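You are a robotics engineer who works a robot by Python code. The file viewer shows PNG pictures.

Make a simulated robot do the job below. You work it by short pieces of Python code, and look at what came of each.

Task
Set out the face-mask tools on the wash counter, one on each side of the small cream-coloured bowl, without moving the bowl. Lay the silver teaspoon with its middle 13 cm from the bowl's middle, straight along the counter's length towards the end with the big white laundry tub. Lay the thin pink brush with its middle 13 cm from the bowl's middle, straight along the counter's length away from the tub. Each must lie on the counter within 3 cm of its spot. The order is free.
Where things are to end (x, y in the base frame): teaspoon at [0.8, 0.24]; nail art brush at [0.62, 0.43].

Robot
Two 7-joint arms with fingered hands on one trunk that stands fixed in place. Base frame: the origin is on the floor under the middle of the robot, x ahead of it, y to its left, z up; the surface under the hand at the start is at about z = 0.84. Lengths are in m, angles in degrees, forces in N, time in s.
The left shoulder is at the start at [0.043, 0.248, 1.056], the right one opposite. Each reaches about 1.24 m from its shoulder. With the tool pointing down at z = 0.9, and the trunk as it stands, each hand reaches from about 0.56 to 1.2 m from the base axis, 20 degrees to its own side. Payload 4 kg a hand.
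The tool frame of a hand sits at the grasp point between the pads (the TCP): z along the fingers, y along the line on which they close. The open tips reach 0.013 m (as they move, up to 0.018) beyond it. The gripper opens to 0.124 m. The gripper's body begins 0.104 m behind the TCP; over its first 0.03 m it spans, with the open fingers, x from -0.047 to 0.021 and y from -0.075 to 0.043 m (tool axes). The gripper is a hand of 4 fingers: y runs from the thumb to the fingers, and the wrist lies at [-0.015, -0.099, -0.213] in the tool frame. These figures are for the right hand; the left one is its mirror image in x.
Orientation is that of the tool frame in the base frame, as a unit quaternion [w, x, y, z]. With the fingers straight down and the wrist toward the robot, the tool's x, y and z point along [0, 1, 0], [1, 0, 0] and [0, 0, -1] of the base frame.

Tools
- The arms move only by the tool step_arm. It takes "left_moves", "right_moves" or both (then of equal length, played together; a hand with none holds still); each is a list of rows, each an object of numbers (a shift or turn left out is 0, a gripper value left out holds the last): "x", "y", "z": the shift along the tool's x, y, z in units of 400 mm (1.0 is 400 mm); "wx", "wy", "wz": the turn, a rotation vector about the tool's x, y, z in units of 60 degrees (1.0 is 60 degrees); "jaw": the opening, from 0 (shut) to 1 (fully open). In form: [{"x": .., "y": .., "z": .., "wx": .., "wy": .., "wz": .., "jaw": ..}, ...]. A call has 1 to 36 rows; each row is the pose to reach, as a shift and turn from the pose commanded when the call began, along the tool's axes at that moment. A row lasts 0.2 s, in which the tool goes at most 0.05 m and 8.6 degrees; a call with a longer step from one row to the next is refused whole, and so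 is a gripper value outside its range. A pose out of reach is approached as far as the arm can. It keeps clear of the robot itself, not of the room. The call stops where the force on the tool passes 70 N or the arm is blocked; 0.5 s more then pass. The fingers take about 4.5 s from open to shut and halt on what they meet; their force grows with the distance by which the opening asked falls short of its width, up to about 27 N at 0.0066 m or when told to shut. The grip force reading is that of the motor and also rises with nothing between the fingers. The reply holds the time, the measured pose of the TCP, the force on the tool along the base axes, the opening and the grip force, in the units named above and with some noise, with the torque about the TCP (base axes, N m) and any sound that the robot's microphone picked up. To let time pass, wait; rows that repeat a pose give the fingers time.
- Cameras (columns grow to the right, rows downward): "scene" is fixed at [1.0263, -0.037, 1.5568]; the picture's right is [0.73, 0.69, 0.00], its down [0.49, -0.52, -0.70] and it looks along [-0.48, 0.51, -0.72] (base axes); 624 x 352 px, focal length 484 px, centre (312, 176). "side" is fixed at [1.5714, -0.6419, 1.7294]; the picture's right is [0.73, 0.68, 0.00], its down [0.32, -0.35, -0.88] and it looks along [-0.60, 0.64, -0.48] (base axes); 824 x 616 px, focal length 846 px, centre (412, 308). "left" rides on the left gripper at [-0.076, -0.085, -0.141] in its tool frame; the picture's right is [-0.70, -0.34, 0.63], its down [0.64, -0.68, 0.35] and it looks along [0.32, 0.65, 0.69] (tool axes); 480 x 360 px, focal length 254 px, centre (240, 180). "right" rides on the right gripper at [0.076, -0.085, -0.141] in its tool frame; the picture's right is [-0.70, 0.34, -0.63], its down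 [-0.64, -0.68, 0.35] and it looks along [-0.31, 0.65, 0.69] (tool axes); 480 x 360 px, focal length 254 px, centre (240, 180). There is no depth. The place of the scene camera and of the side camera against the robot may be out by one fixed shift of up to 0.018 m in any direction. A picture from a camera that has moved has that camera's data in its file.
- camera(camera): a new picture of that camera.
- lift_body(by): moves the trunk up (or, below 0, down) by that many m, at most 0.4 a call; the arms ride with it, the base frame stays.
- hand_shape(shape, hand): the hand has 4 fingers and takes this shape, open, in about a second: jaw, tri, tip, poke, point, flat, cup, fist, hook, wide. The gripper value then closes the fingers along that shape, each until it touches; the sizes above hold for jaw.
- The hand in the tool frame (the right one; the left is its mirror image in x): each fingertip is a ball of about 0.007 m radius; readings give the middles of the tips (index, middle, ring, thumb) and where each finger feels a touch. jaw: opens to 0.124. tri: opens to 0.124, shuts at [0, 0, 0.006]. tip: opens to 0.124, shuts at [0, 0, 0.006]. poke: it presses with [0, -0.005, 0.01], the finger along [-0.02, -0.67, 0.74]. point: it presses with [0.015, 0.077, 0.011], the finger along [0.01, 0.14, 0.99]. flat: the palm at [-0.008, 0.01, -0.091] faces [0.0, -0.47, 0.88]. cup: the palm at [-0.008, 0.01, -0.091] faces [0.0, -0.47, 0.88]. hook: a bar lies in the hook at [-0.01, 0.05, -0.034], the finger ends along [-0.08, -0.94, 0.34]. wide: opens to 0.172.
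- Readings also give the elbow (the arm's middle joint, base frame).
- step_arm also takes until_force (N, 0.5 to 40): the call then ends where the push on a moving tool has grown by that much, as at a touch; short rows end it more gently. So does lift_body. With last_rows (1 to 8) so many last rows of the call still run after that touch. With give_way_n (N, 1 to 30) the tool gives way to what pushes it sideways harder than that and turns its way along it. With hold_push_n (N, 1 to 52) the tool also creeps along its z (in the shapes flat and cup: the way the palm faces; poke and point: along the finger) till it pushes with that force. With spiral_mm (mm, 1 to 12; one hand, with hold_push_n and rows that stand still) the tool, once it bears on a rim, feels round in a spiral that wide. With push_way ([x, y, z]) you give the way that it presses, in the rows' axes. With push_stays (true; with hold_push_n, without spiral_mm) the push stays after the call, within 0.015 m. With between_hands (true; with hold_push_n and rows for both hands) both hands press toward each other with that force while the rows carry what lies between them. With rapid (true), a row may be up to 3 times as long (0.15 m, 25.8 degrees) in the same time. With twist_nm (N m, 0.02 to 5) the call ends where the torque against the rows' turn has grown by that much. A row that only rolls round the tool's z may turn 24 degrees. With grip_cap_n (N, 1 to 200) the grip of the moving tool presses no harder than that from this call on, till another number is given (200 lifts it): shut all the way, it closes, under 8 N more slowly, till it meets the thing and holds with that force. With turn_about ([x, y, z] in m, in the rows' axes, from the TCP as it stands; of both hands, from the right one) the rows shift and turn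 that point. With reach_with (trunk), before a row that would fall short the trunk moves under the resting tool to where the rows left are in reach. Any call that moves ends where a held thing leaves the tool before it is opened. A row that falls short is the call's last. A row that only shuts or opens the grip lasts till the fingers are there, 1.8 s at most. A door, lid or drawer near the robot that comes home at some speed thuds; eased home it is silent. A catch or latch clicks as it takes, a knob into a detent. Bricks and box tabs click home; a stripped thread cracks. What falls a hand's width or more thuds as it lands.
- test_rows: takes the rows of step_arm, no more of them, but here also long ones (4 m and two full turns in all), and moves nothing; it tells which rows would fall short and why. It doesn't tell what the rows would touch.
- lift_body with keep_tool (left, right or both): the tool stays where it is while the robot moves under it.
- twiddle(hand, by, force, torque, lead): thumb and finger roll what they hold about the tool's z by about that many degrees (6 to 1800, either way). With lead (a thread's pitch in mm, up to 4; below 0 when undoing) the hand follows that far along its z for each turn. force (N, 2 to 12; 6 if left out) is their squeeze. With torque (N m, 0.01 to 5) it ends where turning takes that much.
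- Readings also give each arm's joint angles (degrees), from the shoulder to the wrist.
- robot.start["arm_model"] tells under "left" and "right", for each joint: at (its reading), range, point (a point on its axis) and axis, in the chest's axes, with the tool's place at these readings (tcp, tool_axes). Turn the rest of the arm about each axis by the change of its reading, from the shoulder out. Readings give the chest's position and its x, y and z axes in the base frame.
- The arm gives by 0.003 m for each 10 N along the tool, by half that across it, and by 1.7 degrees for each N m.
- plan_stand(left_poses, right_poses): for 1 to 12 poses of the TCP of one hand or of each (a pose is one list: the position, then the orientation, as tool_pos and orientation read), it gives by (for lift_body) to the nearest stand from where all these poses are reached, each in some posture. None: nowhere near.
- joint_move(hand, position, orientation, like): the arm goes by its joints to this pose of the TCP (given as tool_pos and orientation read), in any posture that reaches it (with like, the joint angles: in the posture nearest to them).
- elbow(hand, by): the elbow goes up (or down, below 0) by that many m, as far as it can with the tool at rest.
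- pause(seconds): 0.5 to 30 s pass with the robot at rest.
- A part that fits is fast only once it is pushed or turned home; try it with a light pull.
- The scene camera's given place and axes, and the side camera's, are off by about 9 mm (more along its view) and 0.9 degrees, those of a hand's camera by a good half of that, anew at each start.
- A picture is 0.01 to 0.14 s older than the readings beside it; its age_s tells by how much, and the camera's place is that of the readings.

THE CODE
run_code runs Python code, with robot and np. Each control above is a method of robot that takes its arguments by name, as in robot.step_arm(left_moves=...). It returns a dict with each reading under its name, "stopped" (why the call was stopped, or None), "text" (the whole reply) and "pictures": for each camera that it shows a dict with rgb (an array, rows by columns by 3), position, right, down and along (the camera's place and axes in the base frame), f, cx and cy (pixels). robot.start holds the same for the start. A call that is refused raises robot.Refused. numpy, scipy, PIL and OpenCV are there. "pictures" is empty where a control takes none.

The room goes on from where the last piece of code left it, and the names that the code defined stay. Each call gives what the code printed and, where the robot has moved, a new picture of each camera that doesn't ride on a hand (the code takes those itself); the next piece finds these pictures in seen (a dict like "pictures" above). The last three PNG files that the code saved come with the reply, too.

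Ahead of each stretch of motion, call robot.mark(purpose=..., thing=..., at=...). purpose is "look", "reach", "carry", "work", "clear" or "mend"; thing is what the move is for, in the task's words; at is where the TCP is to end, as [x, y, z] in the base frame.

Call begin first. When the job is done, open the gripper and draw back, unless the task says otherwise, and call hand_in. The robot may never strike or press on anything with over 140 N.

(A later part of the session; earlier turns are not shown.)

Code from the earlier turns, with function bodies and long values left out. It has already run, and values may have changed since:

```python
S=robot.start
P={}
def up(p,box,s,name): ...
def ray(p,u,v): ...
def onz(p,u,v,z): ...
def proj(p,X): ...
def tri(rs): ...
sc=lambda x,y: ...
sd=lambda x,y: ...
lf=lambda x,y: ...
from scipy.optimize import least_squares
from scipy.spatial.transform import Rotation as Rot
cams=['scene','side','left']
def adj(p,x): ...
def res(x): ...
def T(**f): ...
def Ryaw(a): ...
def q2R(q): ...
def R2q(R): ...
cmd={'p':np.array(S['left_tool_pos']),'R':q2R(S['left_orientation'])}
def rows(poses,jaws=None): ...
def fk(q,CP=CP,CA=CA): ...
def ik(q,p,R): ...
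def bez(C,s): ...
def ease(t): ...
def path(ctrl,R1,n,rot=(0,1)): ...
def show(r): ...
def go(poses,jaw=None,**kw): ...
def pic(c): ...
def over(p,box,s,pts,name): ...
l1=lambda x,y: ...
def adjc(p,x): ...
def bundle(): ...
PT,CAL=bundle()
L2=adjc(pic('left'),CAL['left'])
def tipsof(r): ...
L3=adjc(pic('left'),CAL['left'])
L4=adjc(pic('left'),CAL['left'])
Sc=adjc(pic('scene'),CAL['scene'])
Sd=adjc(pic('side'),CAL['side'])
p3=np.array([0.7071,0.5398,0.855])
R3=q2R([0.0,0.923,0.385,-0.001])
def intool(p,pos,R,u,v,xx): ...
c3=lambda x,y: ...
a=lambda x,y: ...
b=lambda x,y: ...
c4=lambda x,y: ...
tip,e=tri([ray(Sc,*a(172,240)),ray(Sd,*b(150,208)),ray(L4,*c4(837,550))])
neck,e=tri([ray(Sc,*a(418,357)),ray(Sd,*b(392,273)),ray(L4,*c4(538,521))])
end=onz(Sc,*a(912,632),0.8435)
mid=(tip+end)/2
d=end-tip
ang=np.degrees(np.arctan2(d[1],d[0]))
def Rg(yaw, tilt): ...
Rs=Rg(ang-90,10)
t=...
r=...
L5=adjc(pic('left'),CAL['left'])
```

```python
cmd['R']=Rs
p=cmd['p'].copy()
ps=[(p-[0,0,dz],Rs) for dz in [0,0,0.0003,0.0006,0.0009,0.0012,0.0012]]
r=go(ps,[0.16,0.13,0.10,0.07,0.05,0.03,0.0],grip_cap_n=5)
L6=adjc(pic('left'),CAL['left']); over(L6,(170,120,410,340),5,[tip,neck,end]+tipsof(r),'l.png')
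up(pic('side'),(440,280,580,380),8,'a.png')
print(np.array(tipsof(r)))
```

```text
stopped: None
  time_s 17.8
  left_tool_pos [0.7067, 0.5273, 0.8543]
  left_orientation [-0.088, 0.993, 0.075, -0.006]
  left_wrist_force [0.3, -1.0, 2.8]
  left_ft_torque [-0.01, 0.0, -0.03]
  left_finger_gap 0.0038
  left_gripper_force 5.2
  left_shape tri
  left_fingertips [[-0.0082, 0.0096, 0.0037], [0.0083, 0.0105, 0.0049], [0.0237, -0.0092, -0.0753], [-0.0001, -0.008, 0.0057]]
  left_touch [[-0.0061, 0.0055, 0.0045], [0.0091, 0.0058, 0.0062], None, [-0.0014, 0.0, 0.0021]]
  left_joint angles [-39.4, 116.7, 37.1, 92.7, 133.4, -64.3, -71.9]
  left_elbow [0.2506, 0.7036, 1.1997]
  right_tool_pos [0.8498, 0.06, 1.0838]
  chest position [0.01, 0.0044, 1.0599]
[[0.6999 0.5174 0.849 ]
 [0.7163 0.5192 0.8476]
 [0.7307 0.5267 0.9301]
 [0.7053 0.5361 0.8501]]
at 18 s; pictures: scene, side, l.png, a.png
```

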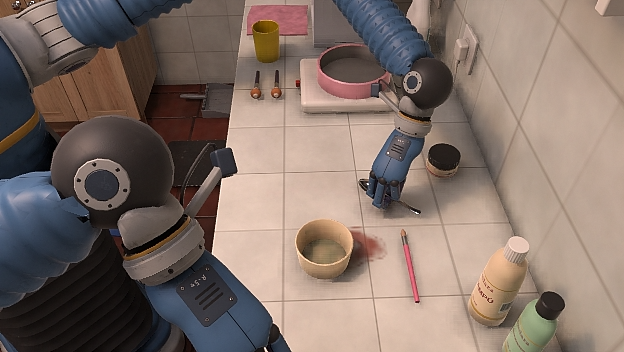

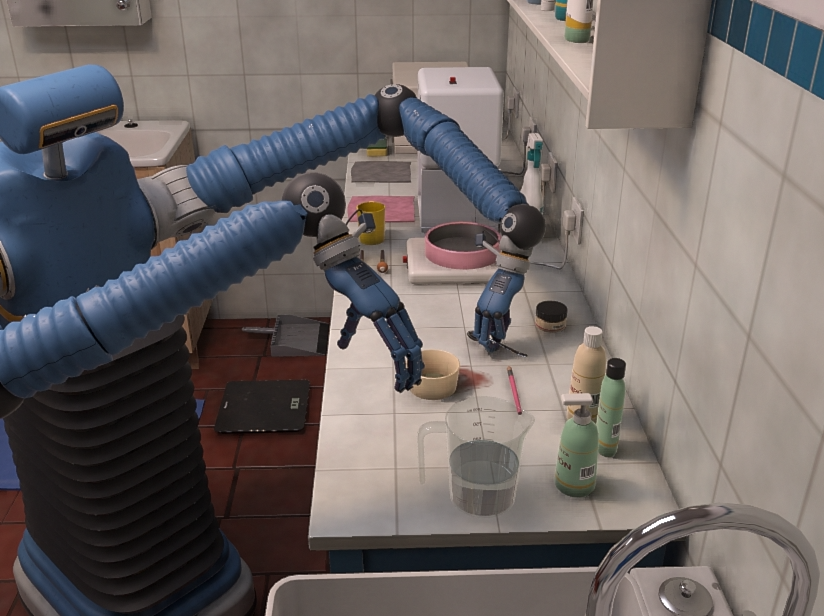

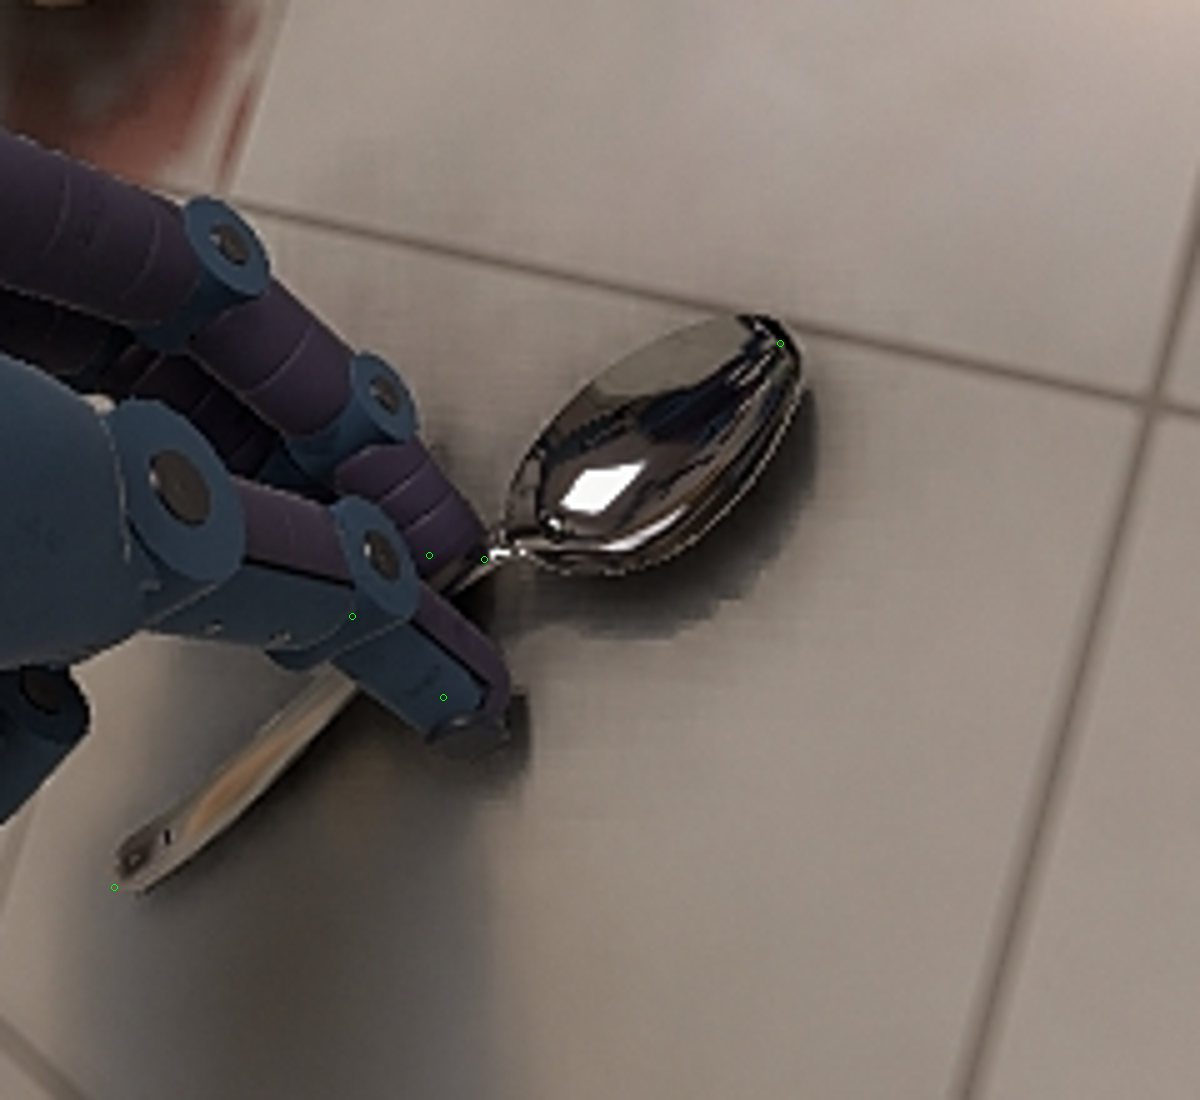

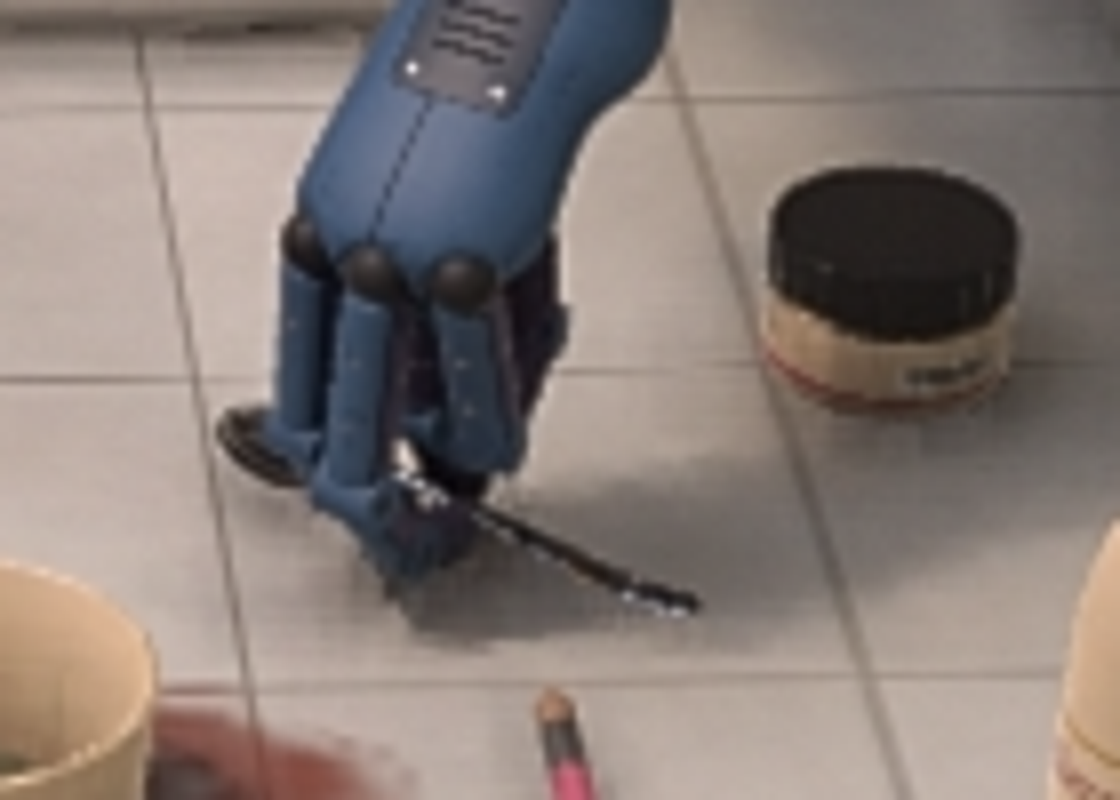

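```python
robot.mark(purpose='carry',thing='silver teaspoon',at=[0.798,0.237,0.855])
p=cmd['p'].copy()
r=go([(p+[0,0,dz],Rs) for dz in [0.003,0.009,0.016,0.021]])
L7=adjc(pic('left'),CAL['left']); over(L7,(170,120,410,340),5,tipsof(r),'l.png')
up(pic('side'),(440,280,580,380),8,'a.png')
```

```text
stopped: stopped in row 4 (left hand): the held thing left the tool; the commanded pose is now the measured one
  time_s 19.2
  left_tool_pos [0.7062, 0.5263, 0.8739]
  left_orientation [-0.088, 0.993, 0.075, -0.006]
  left_wrist_force [0.0, -0.5, 0.0]
  left_ft_torque [0.0, 0.0, -0.02]
  left_finger_gap 0.0
  left_gripper_force 0.0
  left_shape tri
  left_fingertips [[-0.0095, 0.0094, 0.0051], [0.0094, 0.008, 0.004], [0.0239, -0.0102, -0.0712], [0.0001, -0.0039, 0.006]]
  left_joint angles [-37.9, 116.7, 37.4, 92.6, 133.5, -66.0, -71.2]
  left_elbow [0.2481, 0.7045, 1.2045]
  right_tool_pos [0.8499, 0.0599, 1.0837]
  chest position [0.0101, 0.0045, 1.0599]
at 19 s; pictures: scene, side, l.png, a.png
```

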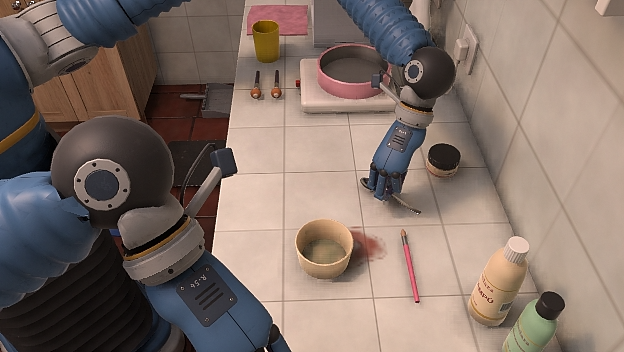

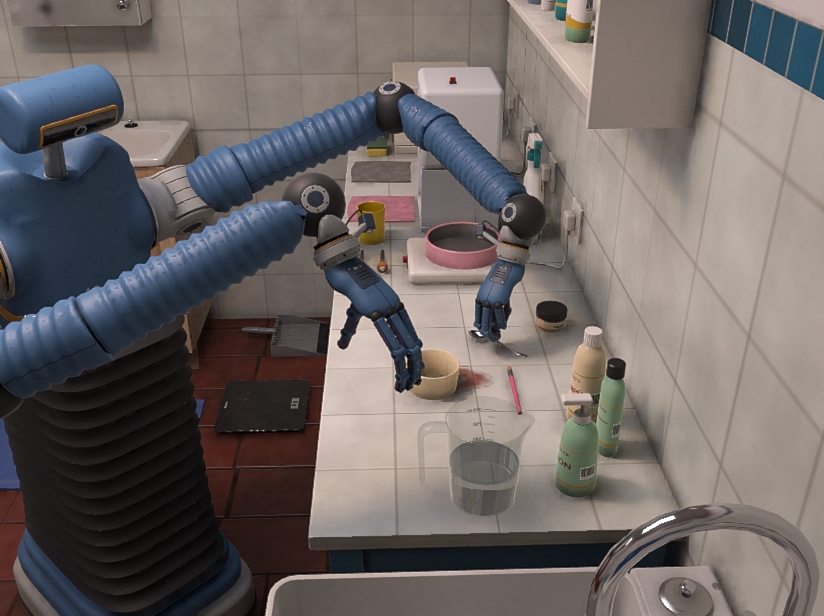

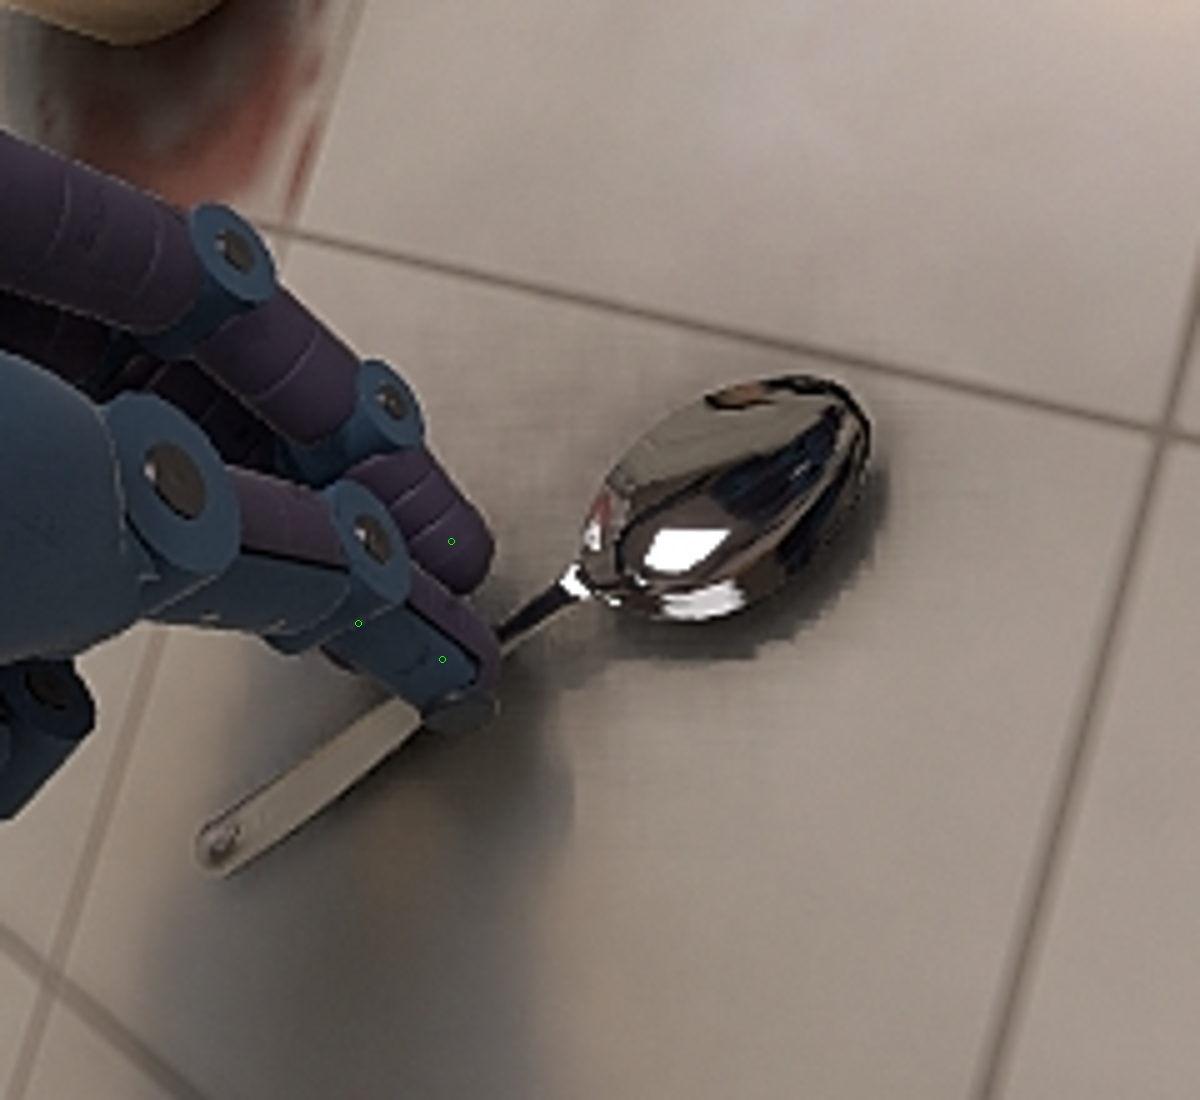

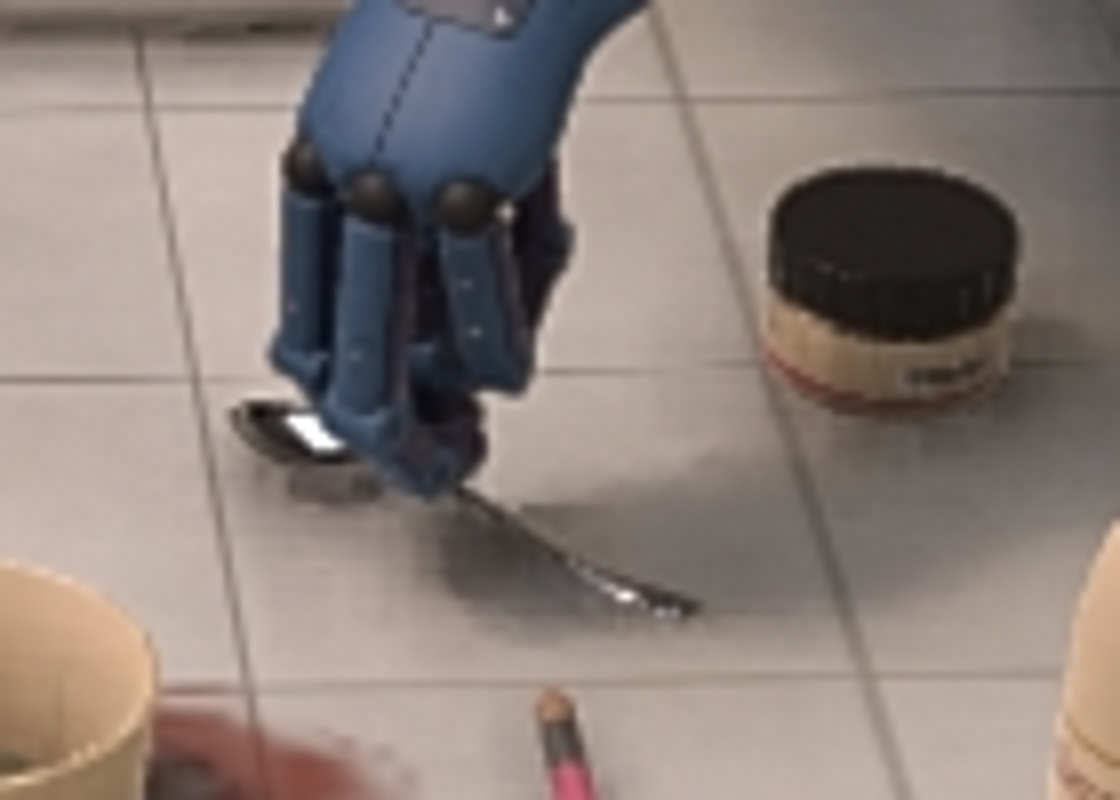

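```python
up(P['side'],(400,110,510,230),9,'a.png'); up(P['scene'],(295,0,405,90),10,'b.png'); up(P['side'],(458,325,540,355),15,'c.png')
```

```text
at 19 s; pictures: a.png, b.png, c.png
```

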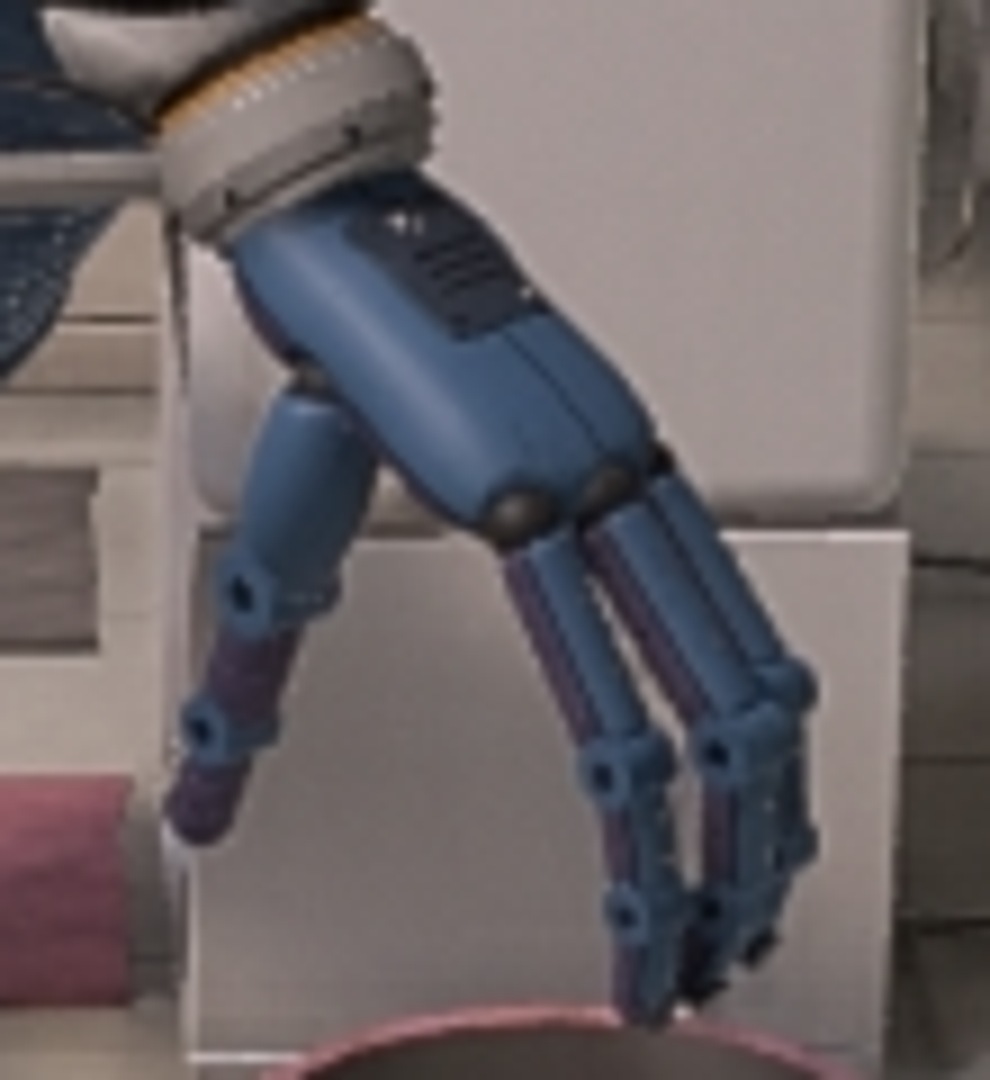

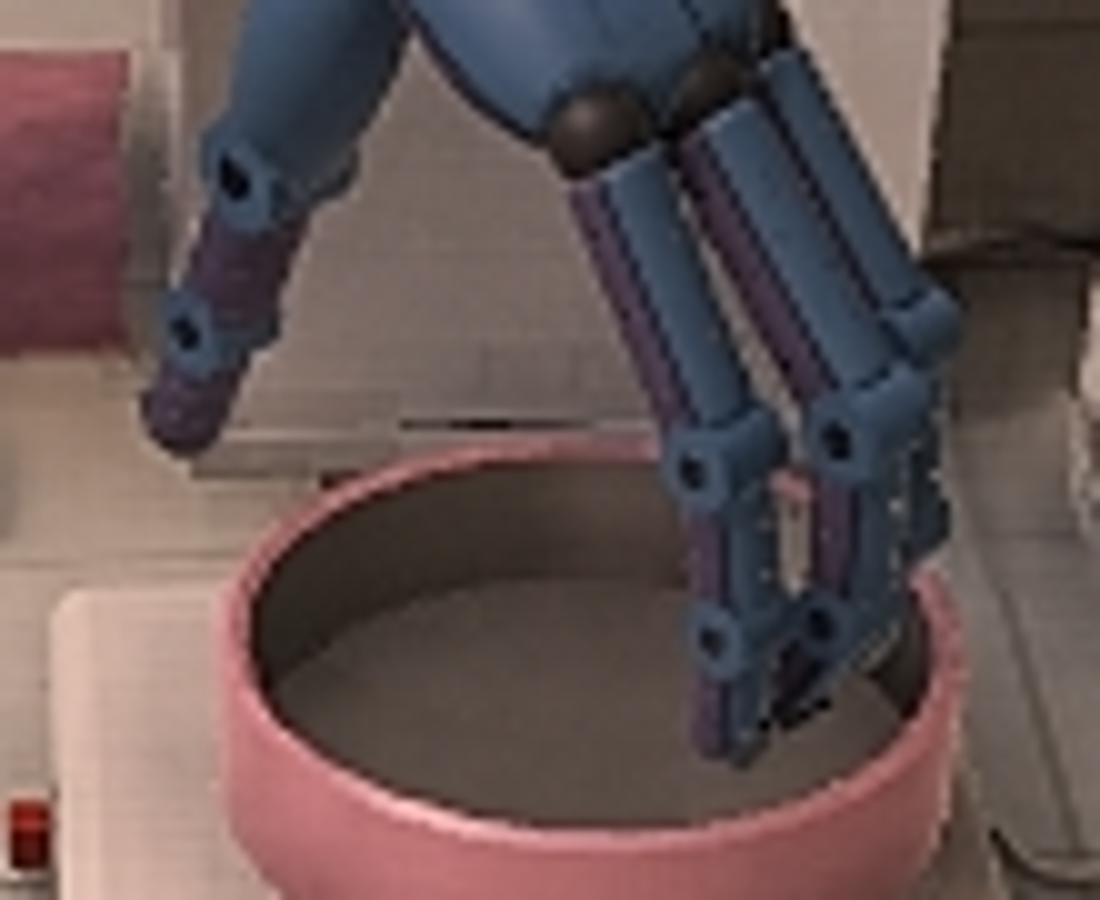

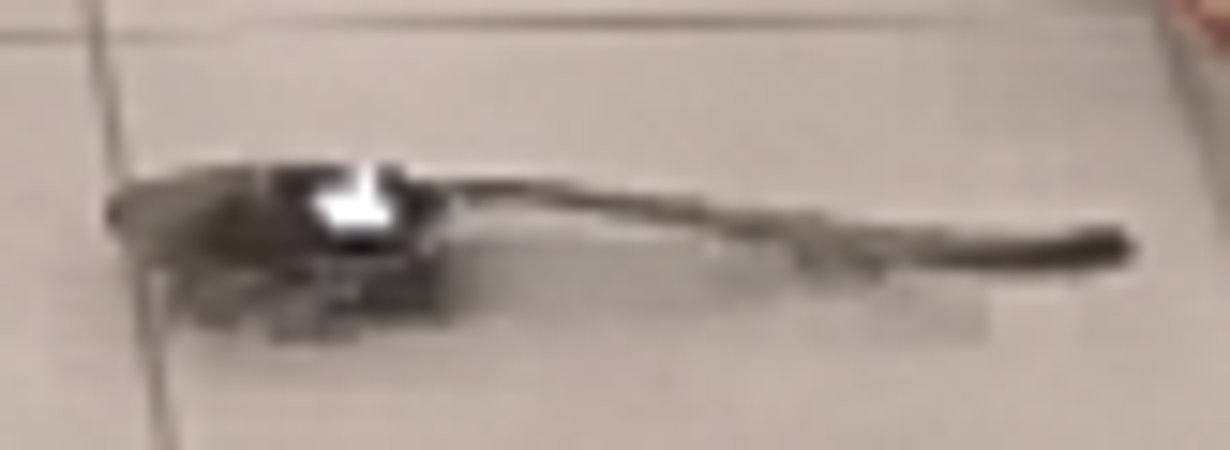

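```python
Q={c:adjc(P[c],CAL[c]) for c in cams}
p0=np.array(S['left_tool_pos']);Rr=q2R(S['left_orientation'])
A=lambda x,y:(400+x/9,110+y/9);B=lambda x,y:(295+x/10,y/10)
J={}
for nme,(s1,s2,s3) in dict(mcp=((240,592),(232,180),(446,585)),ip=((200,728),(186,331),(563,665)),tip=((198,812),(180,418),(603,722)),idip=((622,912),(712,641),(440,315)),ipip=((601,773),(692,468),(388,285))).items():
    X,e=tri([ray(Q['side'],*A(*s1)),ray(Q['scene'],*B(*s2))]+[ray(Q['left'],s3[0]/2,s3[1]/2)]*5)
    J[nme]=Rr.T@(X-p0); print(nme,J[nme],np.round(e[:3],4))
print(np.linalg.norm(J['mcp']-J['ip']),np.linalg.norm(J['tip']-J['ip']))
# spoon profile in its vertical plane
t0,e0=PT['spoon_tip'],PT['spoon_handle']; dd=(e0-t0); dd[2]=0; dd/=np.linalg.norm(dd); nn=np.array([-dd[1],dd[0],0])
for u,v in [(105,215),(280,212),(445,198),(500,187),(560,197),(620,206),(690,216),(780,232),(900,252),(1000,257),(1130,245)]:
    o,d=ray(Q['side'],458+u/15,325+v/15); X=o+d*((t0-o)@nn)/(d@nn); print(round((X-t0)@dd,4),round(X[2],4))
Sc=adjc(pic('scene'),CAL['scene']); Sd=adjc(pic('side'),CAL['side']); L8=adjc(pic('left'),CAL['left'])
up(Sc,(345,160,445,230),12,'a.png'); up(Sd,(455,315,545,370),12,'b.png'); up(L8,(195,175,365,310),7,'c.png')
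```

```text
mcp [-0.0153 -0.0428 -0.0625] [0.0004 0.0021 0.0004]
ip [-0.0109 -0.0577 -0.0255] [0.0007 0.0019 0.0004]
tip [ 0.     -0.0683  0.0009] [0.0005 0.0027 0.0006]
idip [-0.0159  0.0698 -0.0188] [0.0005 0.0021 0.0004]
ipip [-0.0181  0.0638 -0.0497] [0.0003 0.0013 0.0002]
0.040124808595347554 0.03043579373995487
0.0005 0.8518
0.024 0.8517
0.0461 0.8534
0.0534 0.855
0.0616 0.8532
0.0697 0.8516
0.0793 0.8498
0.0915 0.847
0.1079 0.8435
0.1215 0.8424
0.139 0.8439
at 19 s; pictures: a.png, b.png, c.png
```

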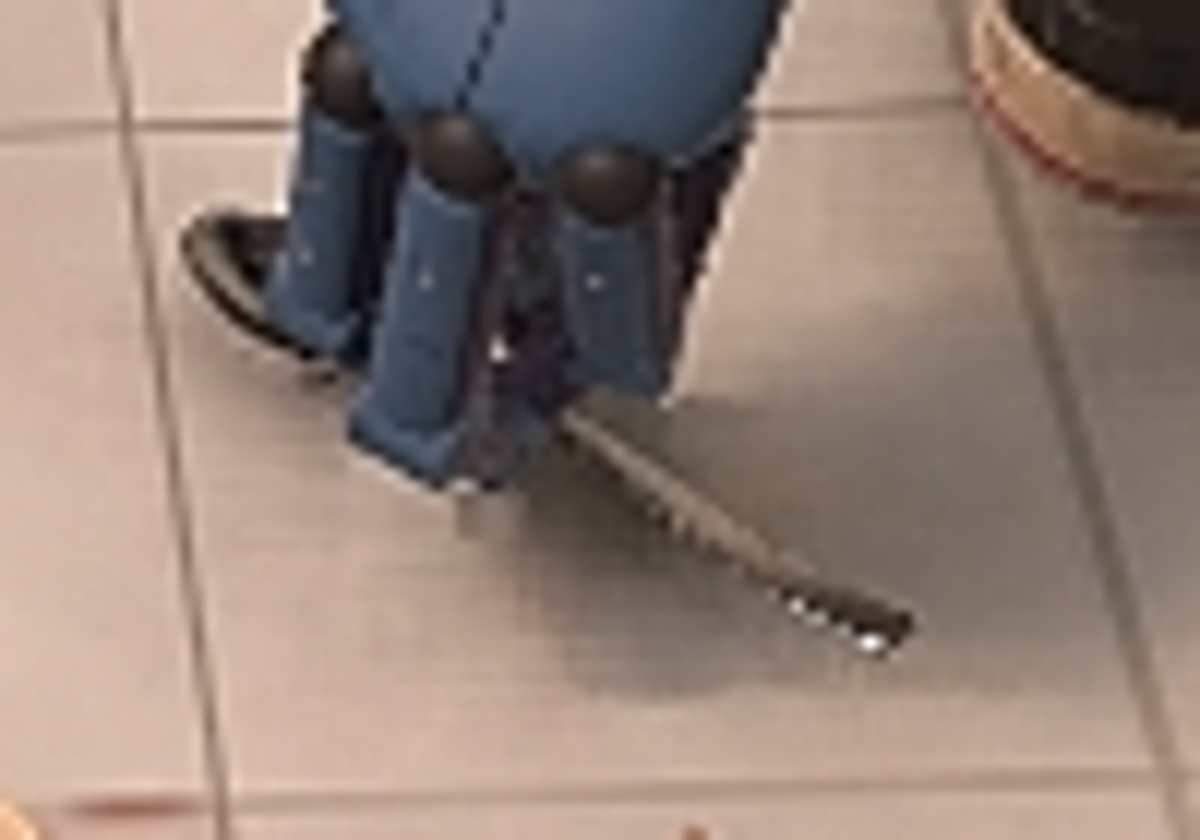

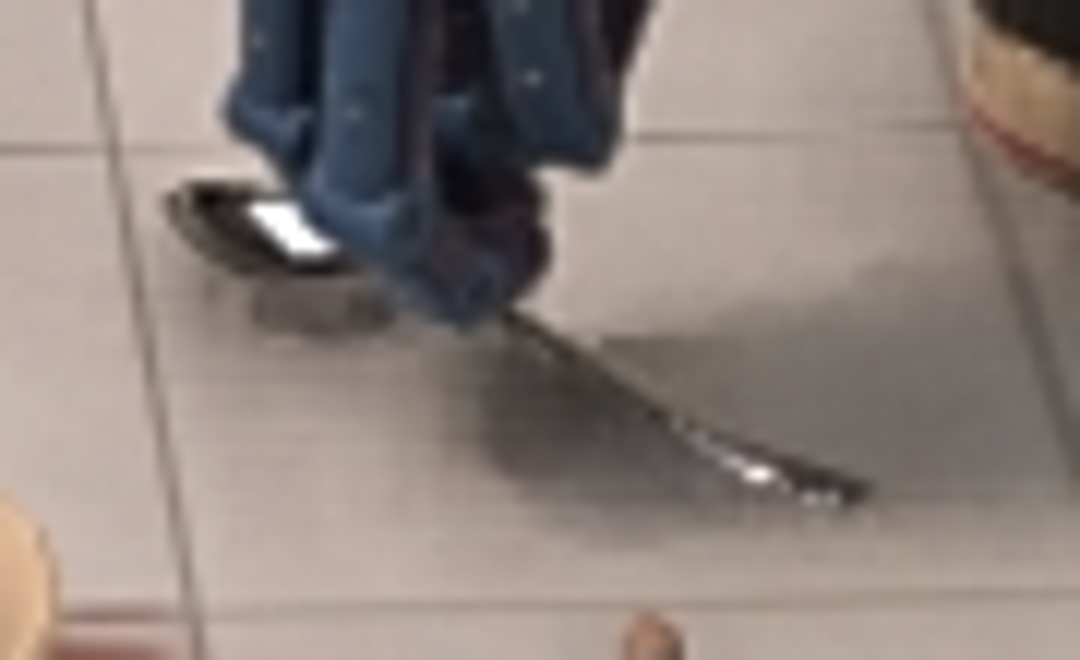

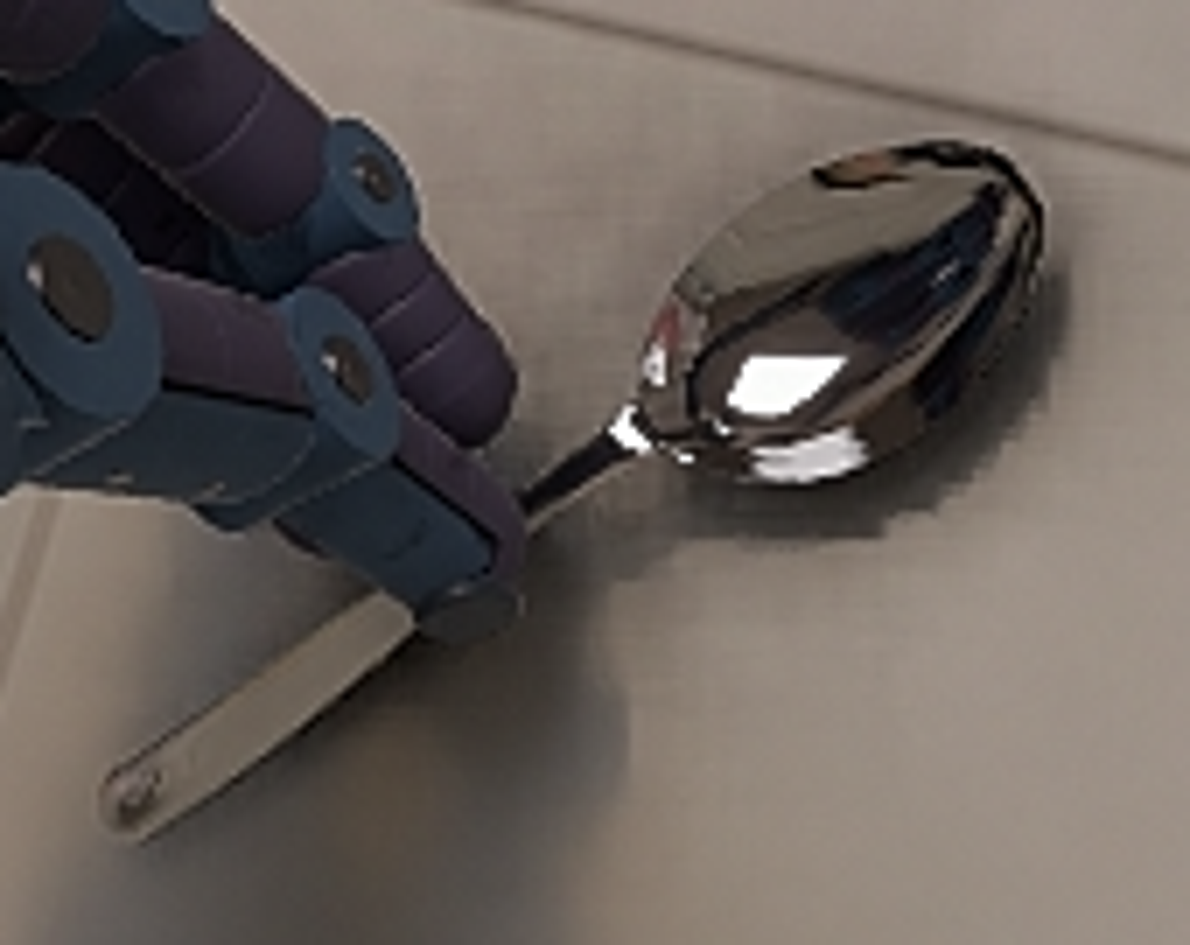

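```python
def rim(par,sh,th=np.linspace(0,2*np.pi,721)):
    a_,b_,k_,pit=sh
    s_=a_*np.cos(th); w=b_*np.sin(th)*(1+k_*np.cos(th))
    X=np.c_[s_,w,0*w]
    R=Rot.from_euler('ZYX',[par[3],-pit,par[4]],degrees=True).as_matrix()
    return X@R.T+par[:3]
def projn(p,X):
    d=X-p['position']; z=d@p['along']; return np.c_[p['cx']+p['f']*(d@p['right'])/z,p['cy']+p['f']*(d@p['down'])/z]
cv=lambda pts,x0,y0,s:np.array(pts)/s+[x0,y0]
obs=[(0,L8,cv([(642,345),(665,290),(720,228),(790,180),(870,150),(950,139),(1005,150),(1038,185),(1048,230),(1030,295),(990,365),(930,435),(870,475),(800,488),(730,478),(680,460)],195,175,7)),
(0,Sc,cv([(182,240),(200,285),(250,330),(320,362),(215,212),(280,215)],345,160,12)),
(0,Sd,cv([(165,200),(190,182),(280,182),(190,240),(240,272),(340,275)],455,315,12)),
(1,Sc,cv([(165,262),(180,228),(230,213),(310,228),(380,275),(410,330),(360,385),(280,383),(210,335)],345,160,12)),
(1,Sd,cv([(145,220),(165,190),(230,180),(320,200),(385,250),(340,300),(270,312),(190,280)],455,315,12)),
(1,L4,cv([(550,505),(590,478),(660,462),(740,472),(810,505),(838,550),(815,595),(760,620),(690,628),(625,612),(570,570)],170,120,4)),
(2,L2,cv([(692,420),(710,360),(770,275),(850,205),(930,162),(1010,143),(1070,147),(1100,180),(1110,220),(1085,310),(1040,390),(970,465),(900,505),(820,520),(750,515)],180,160,7)),
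(2,Q['side'],cv([(105,215),(170,180),(290,165),(400,172),(280,262),(180,255),(390,252)],458,325,15))]
def rs(x):
    out=[]
    for i,p,uv in obs:
        c=projn(p,rim(x[4+5*i:9+5*i],x[:4]))
        for q in uv:
            j=np.argmin(np.linalg.norm(c[:-1]-q,axis=1)); t=c[j+1]-c[j]; t/=np.linalg.norm(t); e=q-c[j]; out.append(t[0]*e[1]-t[1]*e[0])
    out+=[(x[3]-2)/1,(x[7]-7.3)/.5,(x[12]-8.3)/.5,(x[17]-45.4)/.5]
    return np.array(out)
x0=np.array([.0235,.015,.1,2,.666,.521,.851,7.3,-10,.666,.520,.851,8.3,0,.675,.508,.851,45.4,0])
s=least_squares(rs,x0,x_scale=[.001,.001,.05,1]+[.001,.001,.001,1,1]*3); print(s.cost,s.x[:4],s.x[4:].reshape(3,5))
X=rim(s.x[4:9],s.x[:4],np.radians([0,60,85,110,180,250,275,300])); print(X)
print('end',onz(L8,195+110/7,175+815/7,.843),onz(Sc,*a(908,640),.843))
print('thumb ip at 31mm',intool(L2,np.array([0.7068,0.5398,0.8547]),q2R([0.001,0.923,0.385,-0.001]),*c3(427,640),-.011))
```

```text
14.766525028312593 [0.0228 0.0141 0.0739 1.668 ] [[ 0.6642  0.5256  0.851   7.2602 -2.0799]
 [ 0.6649  0.5203  0.8514  7.9916 13.2714]
 [ 0.674   0.507   0.8512 45.6287  1.1053]]
[[0.6868 0.5285 0.8517]
 [0.6739 0.5396 0.8509]
 [0.6644 0.5398 0.8506]
 [0.6548 0.5374 0.8503]
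 [0.6415 0.5227 0.8503]
 [0.658  0.5118 0.8513]
 [0.6679 0.5118 0.8516]
 [0.6771 0.5145 0.8518]]
end [0.7787 0.5355 0.843 ] [0.7792 0.5358 0.843 ]
thumb ip at 31mm [-0.011  -0.0115 -0.0171]
at 19 s; pictures: none, as the robot has not moved
```

```python
Rs=Rg(5.5-90,-1)
robot.mark(purpose='mend',thing='silver teaspoon',at=[0.666,0.5254,0.8556])
ps=path([[0.68,0.5257,0.878],[0.666,0.5254,0.880],[0.666,0.5254,0.867]],Rs,8,(0,0.9))
ps+=[(np.array([0.666,0.5254,z]),Rs) for z in [0.863,0.859,0.8568]]
# one flowing path: re-time the last part so that it does not halt in between
ps=path([[0.675,0.5257,0.880],[0.664,0.5254,0.882],[0.666,0.5254,0.872],[0.666,0.5254,0.8568]],Rs,12,(0,0.7))
print(np.array([p for p,_ in ps]))
r=go(ps,0.34)
L9=adjc(pic('left'),CAL['left']); over(L9,(170,120,410,340),5,list(X)+tipsof(r),'l.png')
up(pic('side'),(420,280,560,380),8,'a.png')
print(np.array(tipsof(r)))
```

```text
[[0.7052 0.5263 0.8741]
 [0.7024 0.5262 0.8746]
 [0.6978 0.5261 0.8755]
 [0.6919 0.526  0.8766]
 [0.685  0.5259 0.8777]
 [0.6775 0.5257 0.8783]
 [0.6701 0.5255 0.877 ]
 [0.6664 0.5254 0.8713]
 [0.6659 0.5254 0.8653]
 [0.666  0.5254 0.8607]
 [0.666  0.5254 0.8578]
 [0.666  0.5254 0.8568]]
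stopped: None
  time_s 21.8
  left_tool_pos [0.6651, 0.526, 0.859]
  left_orientation [0.007, 0.999, 0.046, -0.001]
  left_wrist_force [0.1, 0.0, -1.0]
  left_ft_torque [0.01, -0.02, 0.02]
  left_finger_gap 0.0429
  left_gripper_force 0.1
  left_shape tri
  left_fingertips [[-0.01, 0.028, 0.0048], [0.0087, 0.028, 0.0051], [0.0235, -0.0109, -0.0673], [0.0003, -0.0288, 0.0067]]
  left_joint angles [-38.9, 108.9, 39.7, 95.3, 139.3, -67.3, -78.6]
  left_elbow [0.206, 0.7277, 1.1608]
  right_tool_pos [0.8499, 0.0599, 1.0837]
  chest position [0.0099, 0.0048, 1.0599]
[[0.6577 0.4971 0.8546]
 [0.6763 0.4988 0.8543]
 [0.6876 0.54   0.9261]
 [0.6627 0.5546 0.8519]]
at 22 s; pictures: scene, side, l.png, a.png
```

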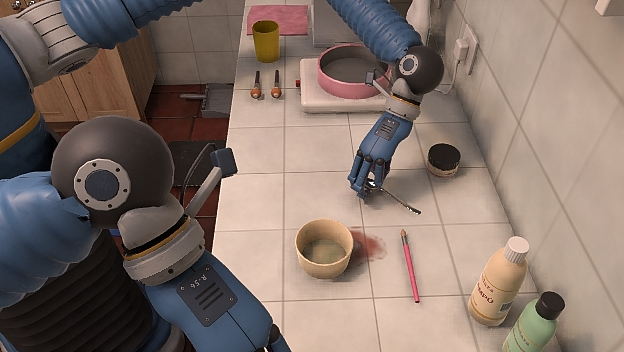

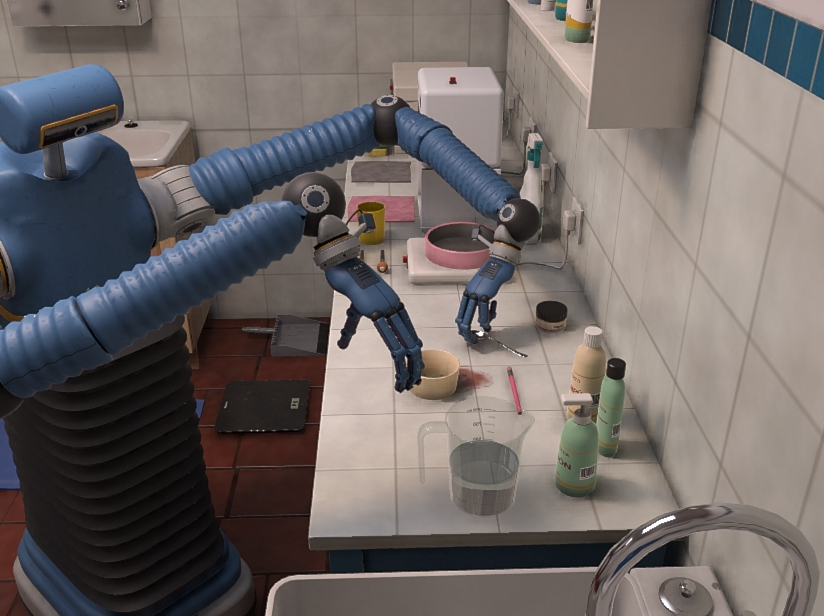

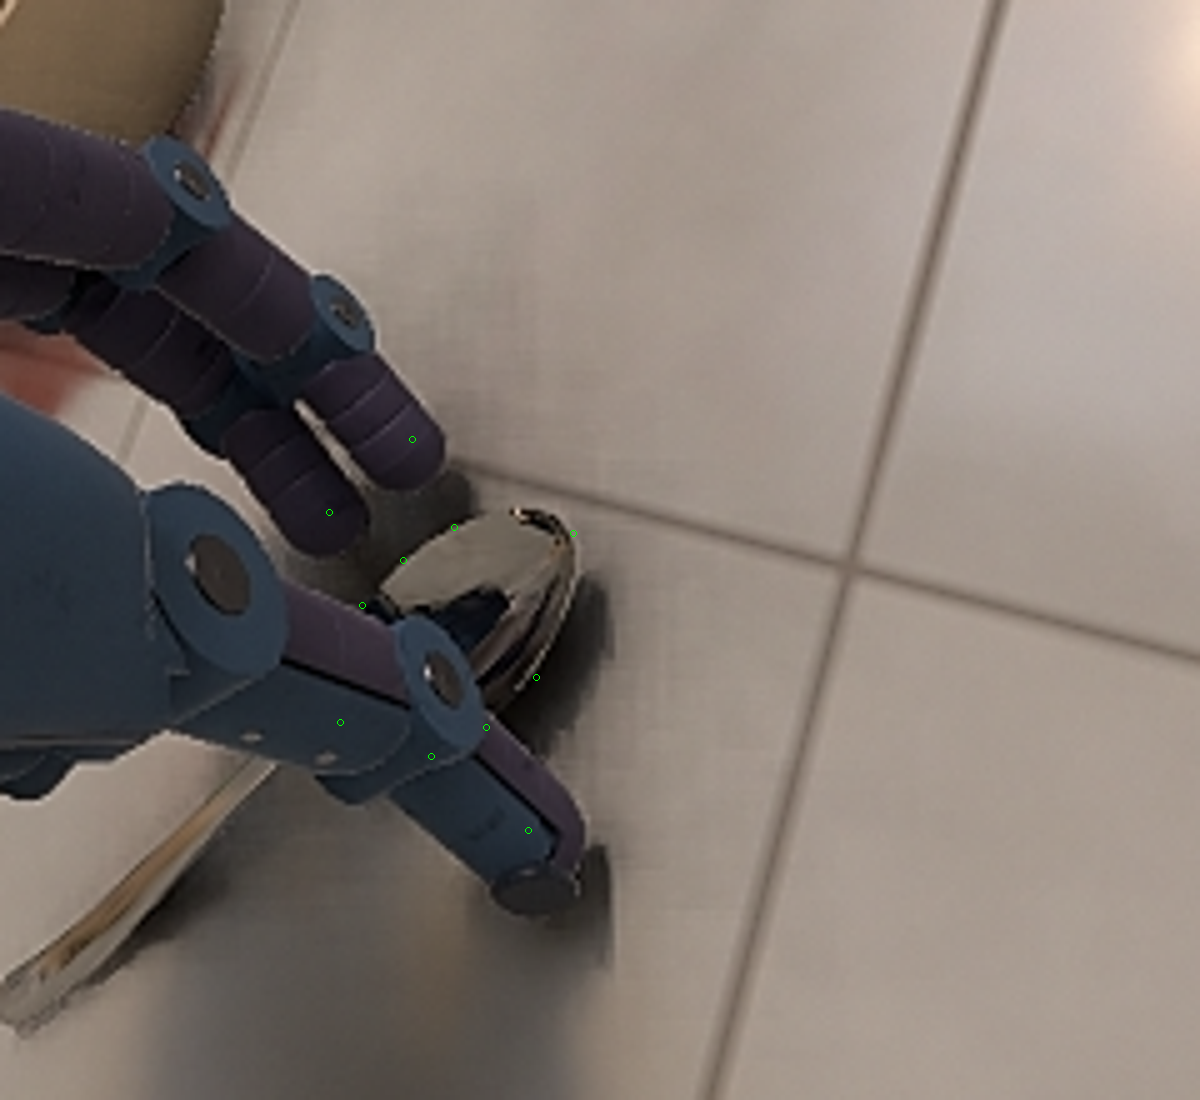

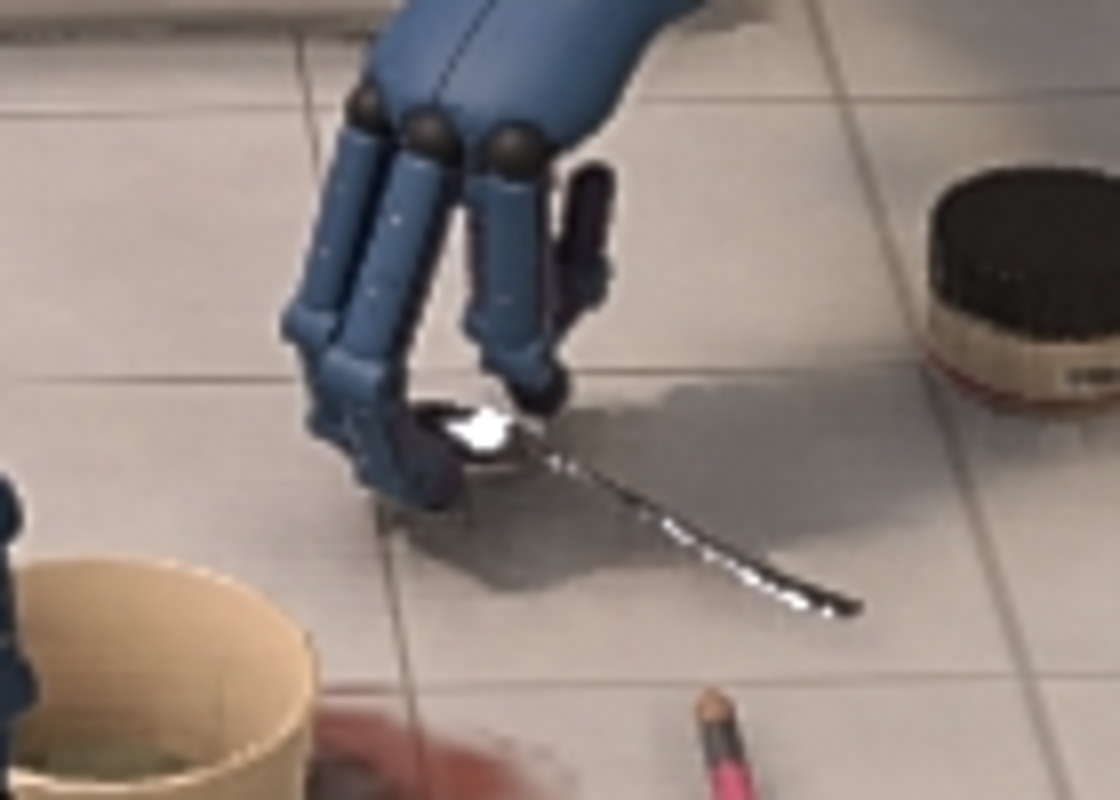

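```python
p=cmd['p'].copy()
r=go([(p+[0.0002,-0.0003,-0.002],Rs),(p+[0.0003,-0.0005,-0.0035],Rs)],[0.31,0.28])
dz=float(np.clip(0.855-r['left_tool_pos'][2],-0.002,0.001))
if abs(dz)<0.0004: dz=0
p=cmd['p']+[0,0,dz]
r=go([(p,Rs),(p,Rs)],[0.26,0.0],grip_cap_n=8)
L10=adjc(pic('left'),CAL['left']); over(L10,(150,120,410,350),4,list(X)+tipsof(r),'l.png')
up(pic('side'),(420,280,560,380),8,'a.png')
print(np.array(tipsof(r)))
```

```text
stopped: None
  time_s 22.7
  left_tool_pos [0.6649, 0.5256, 0.8556]
  left_orientation [0.007, 0.999, 0.046, -0.001]
  left_wrist_force [-0.8, 0.4, 0.7]
  left_ft_torque [0.02, -0.01, -0.01]
  left_finger_gap 0.0359
  left_gripper_force 0.0
  left_shape tri
  left_fingertips [[-0.0082, 0.0235, 0.0041], [0.0093, 0.0235, 0.0041], [0.0245, -0.0099, -0.0689], [0.0, -0.0237, 0.008]]
  left_touch [None, None, None, [0.0004, -0.0243, 0.014]]
  left_joint angles [-39.2, 108.9, 39.5, 95.5, 139.1, -67.0, -78.7]
  left_elbow [0.2032, 0.7327, 1.163]
  right_tool_pos [0.8498, 0.06, 1.0838]
  chest position [0.0098, 0.0048, 1.06]
stopped: None
  time_s 24.3
  left_tool_pos [0.6653, 0.5258, 0.8556]
  left_orientation [0.007, 0.999, 0.046, -0.001]
  left_wrist_force [-0.1, 0.8, 1.5]
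  left_ft_torque [0.03, 0.0, 0.01]
  left_finger_gap 0.0252
  left_gripper_force 8.1
  left_shape tri
  left_fingertips [[-0.0079, 0.0186, 0.0047], [0.0092, 0.0197, 0.0042], [0.0242, -0.0087, -0.0742], [-0.0006, -0.0205, 0.0069]]
  left_touch [[-0.0067, 0.014, 0.0044], [0.008, 0.0139, 0.0056], None, [0.0001, -0.0129, 0.0048]]
  left_joint angles [-39.2, 108.9, 39.6, 95.4, 139.2, -67.0, -78.8]
  left_elbow [0.2032, 0.7327, 1.163]
  right_tool_pos [0.8498, 0.06, 1.0837]
  chest position [0.0098, 0.0048, 1.0599]
[[0.6591 0.5065 0.8512]
 [0.6763 0.507  0.8516]
 [0.6887 0.5377 0.9296]
 [0.6628 0.5461 0.8484]]
at 24 s; pictures: scene, side, l.png, a.png
```

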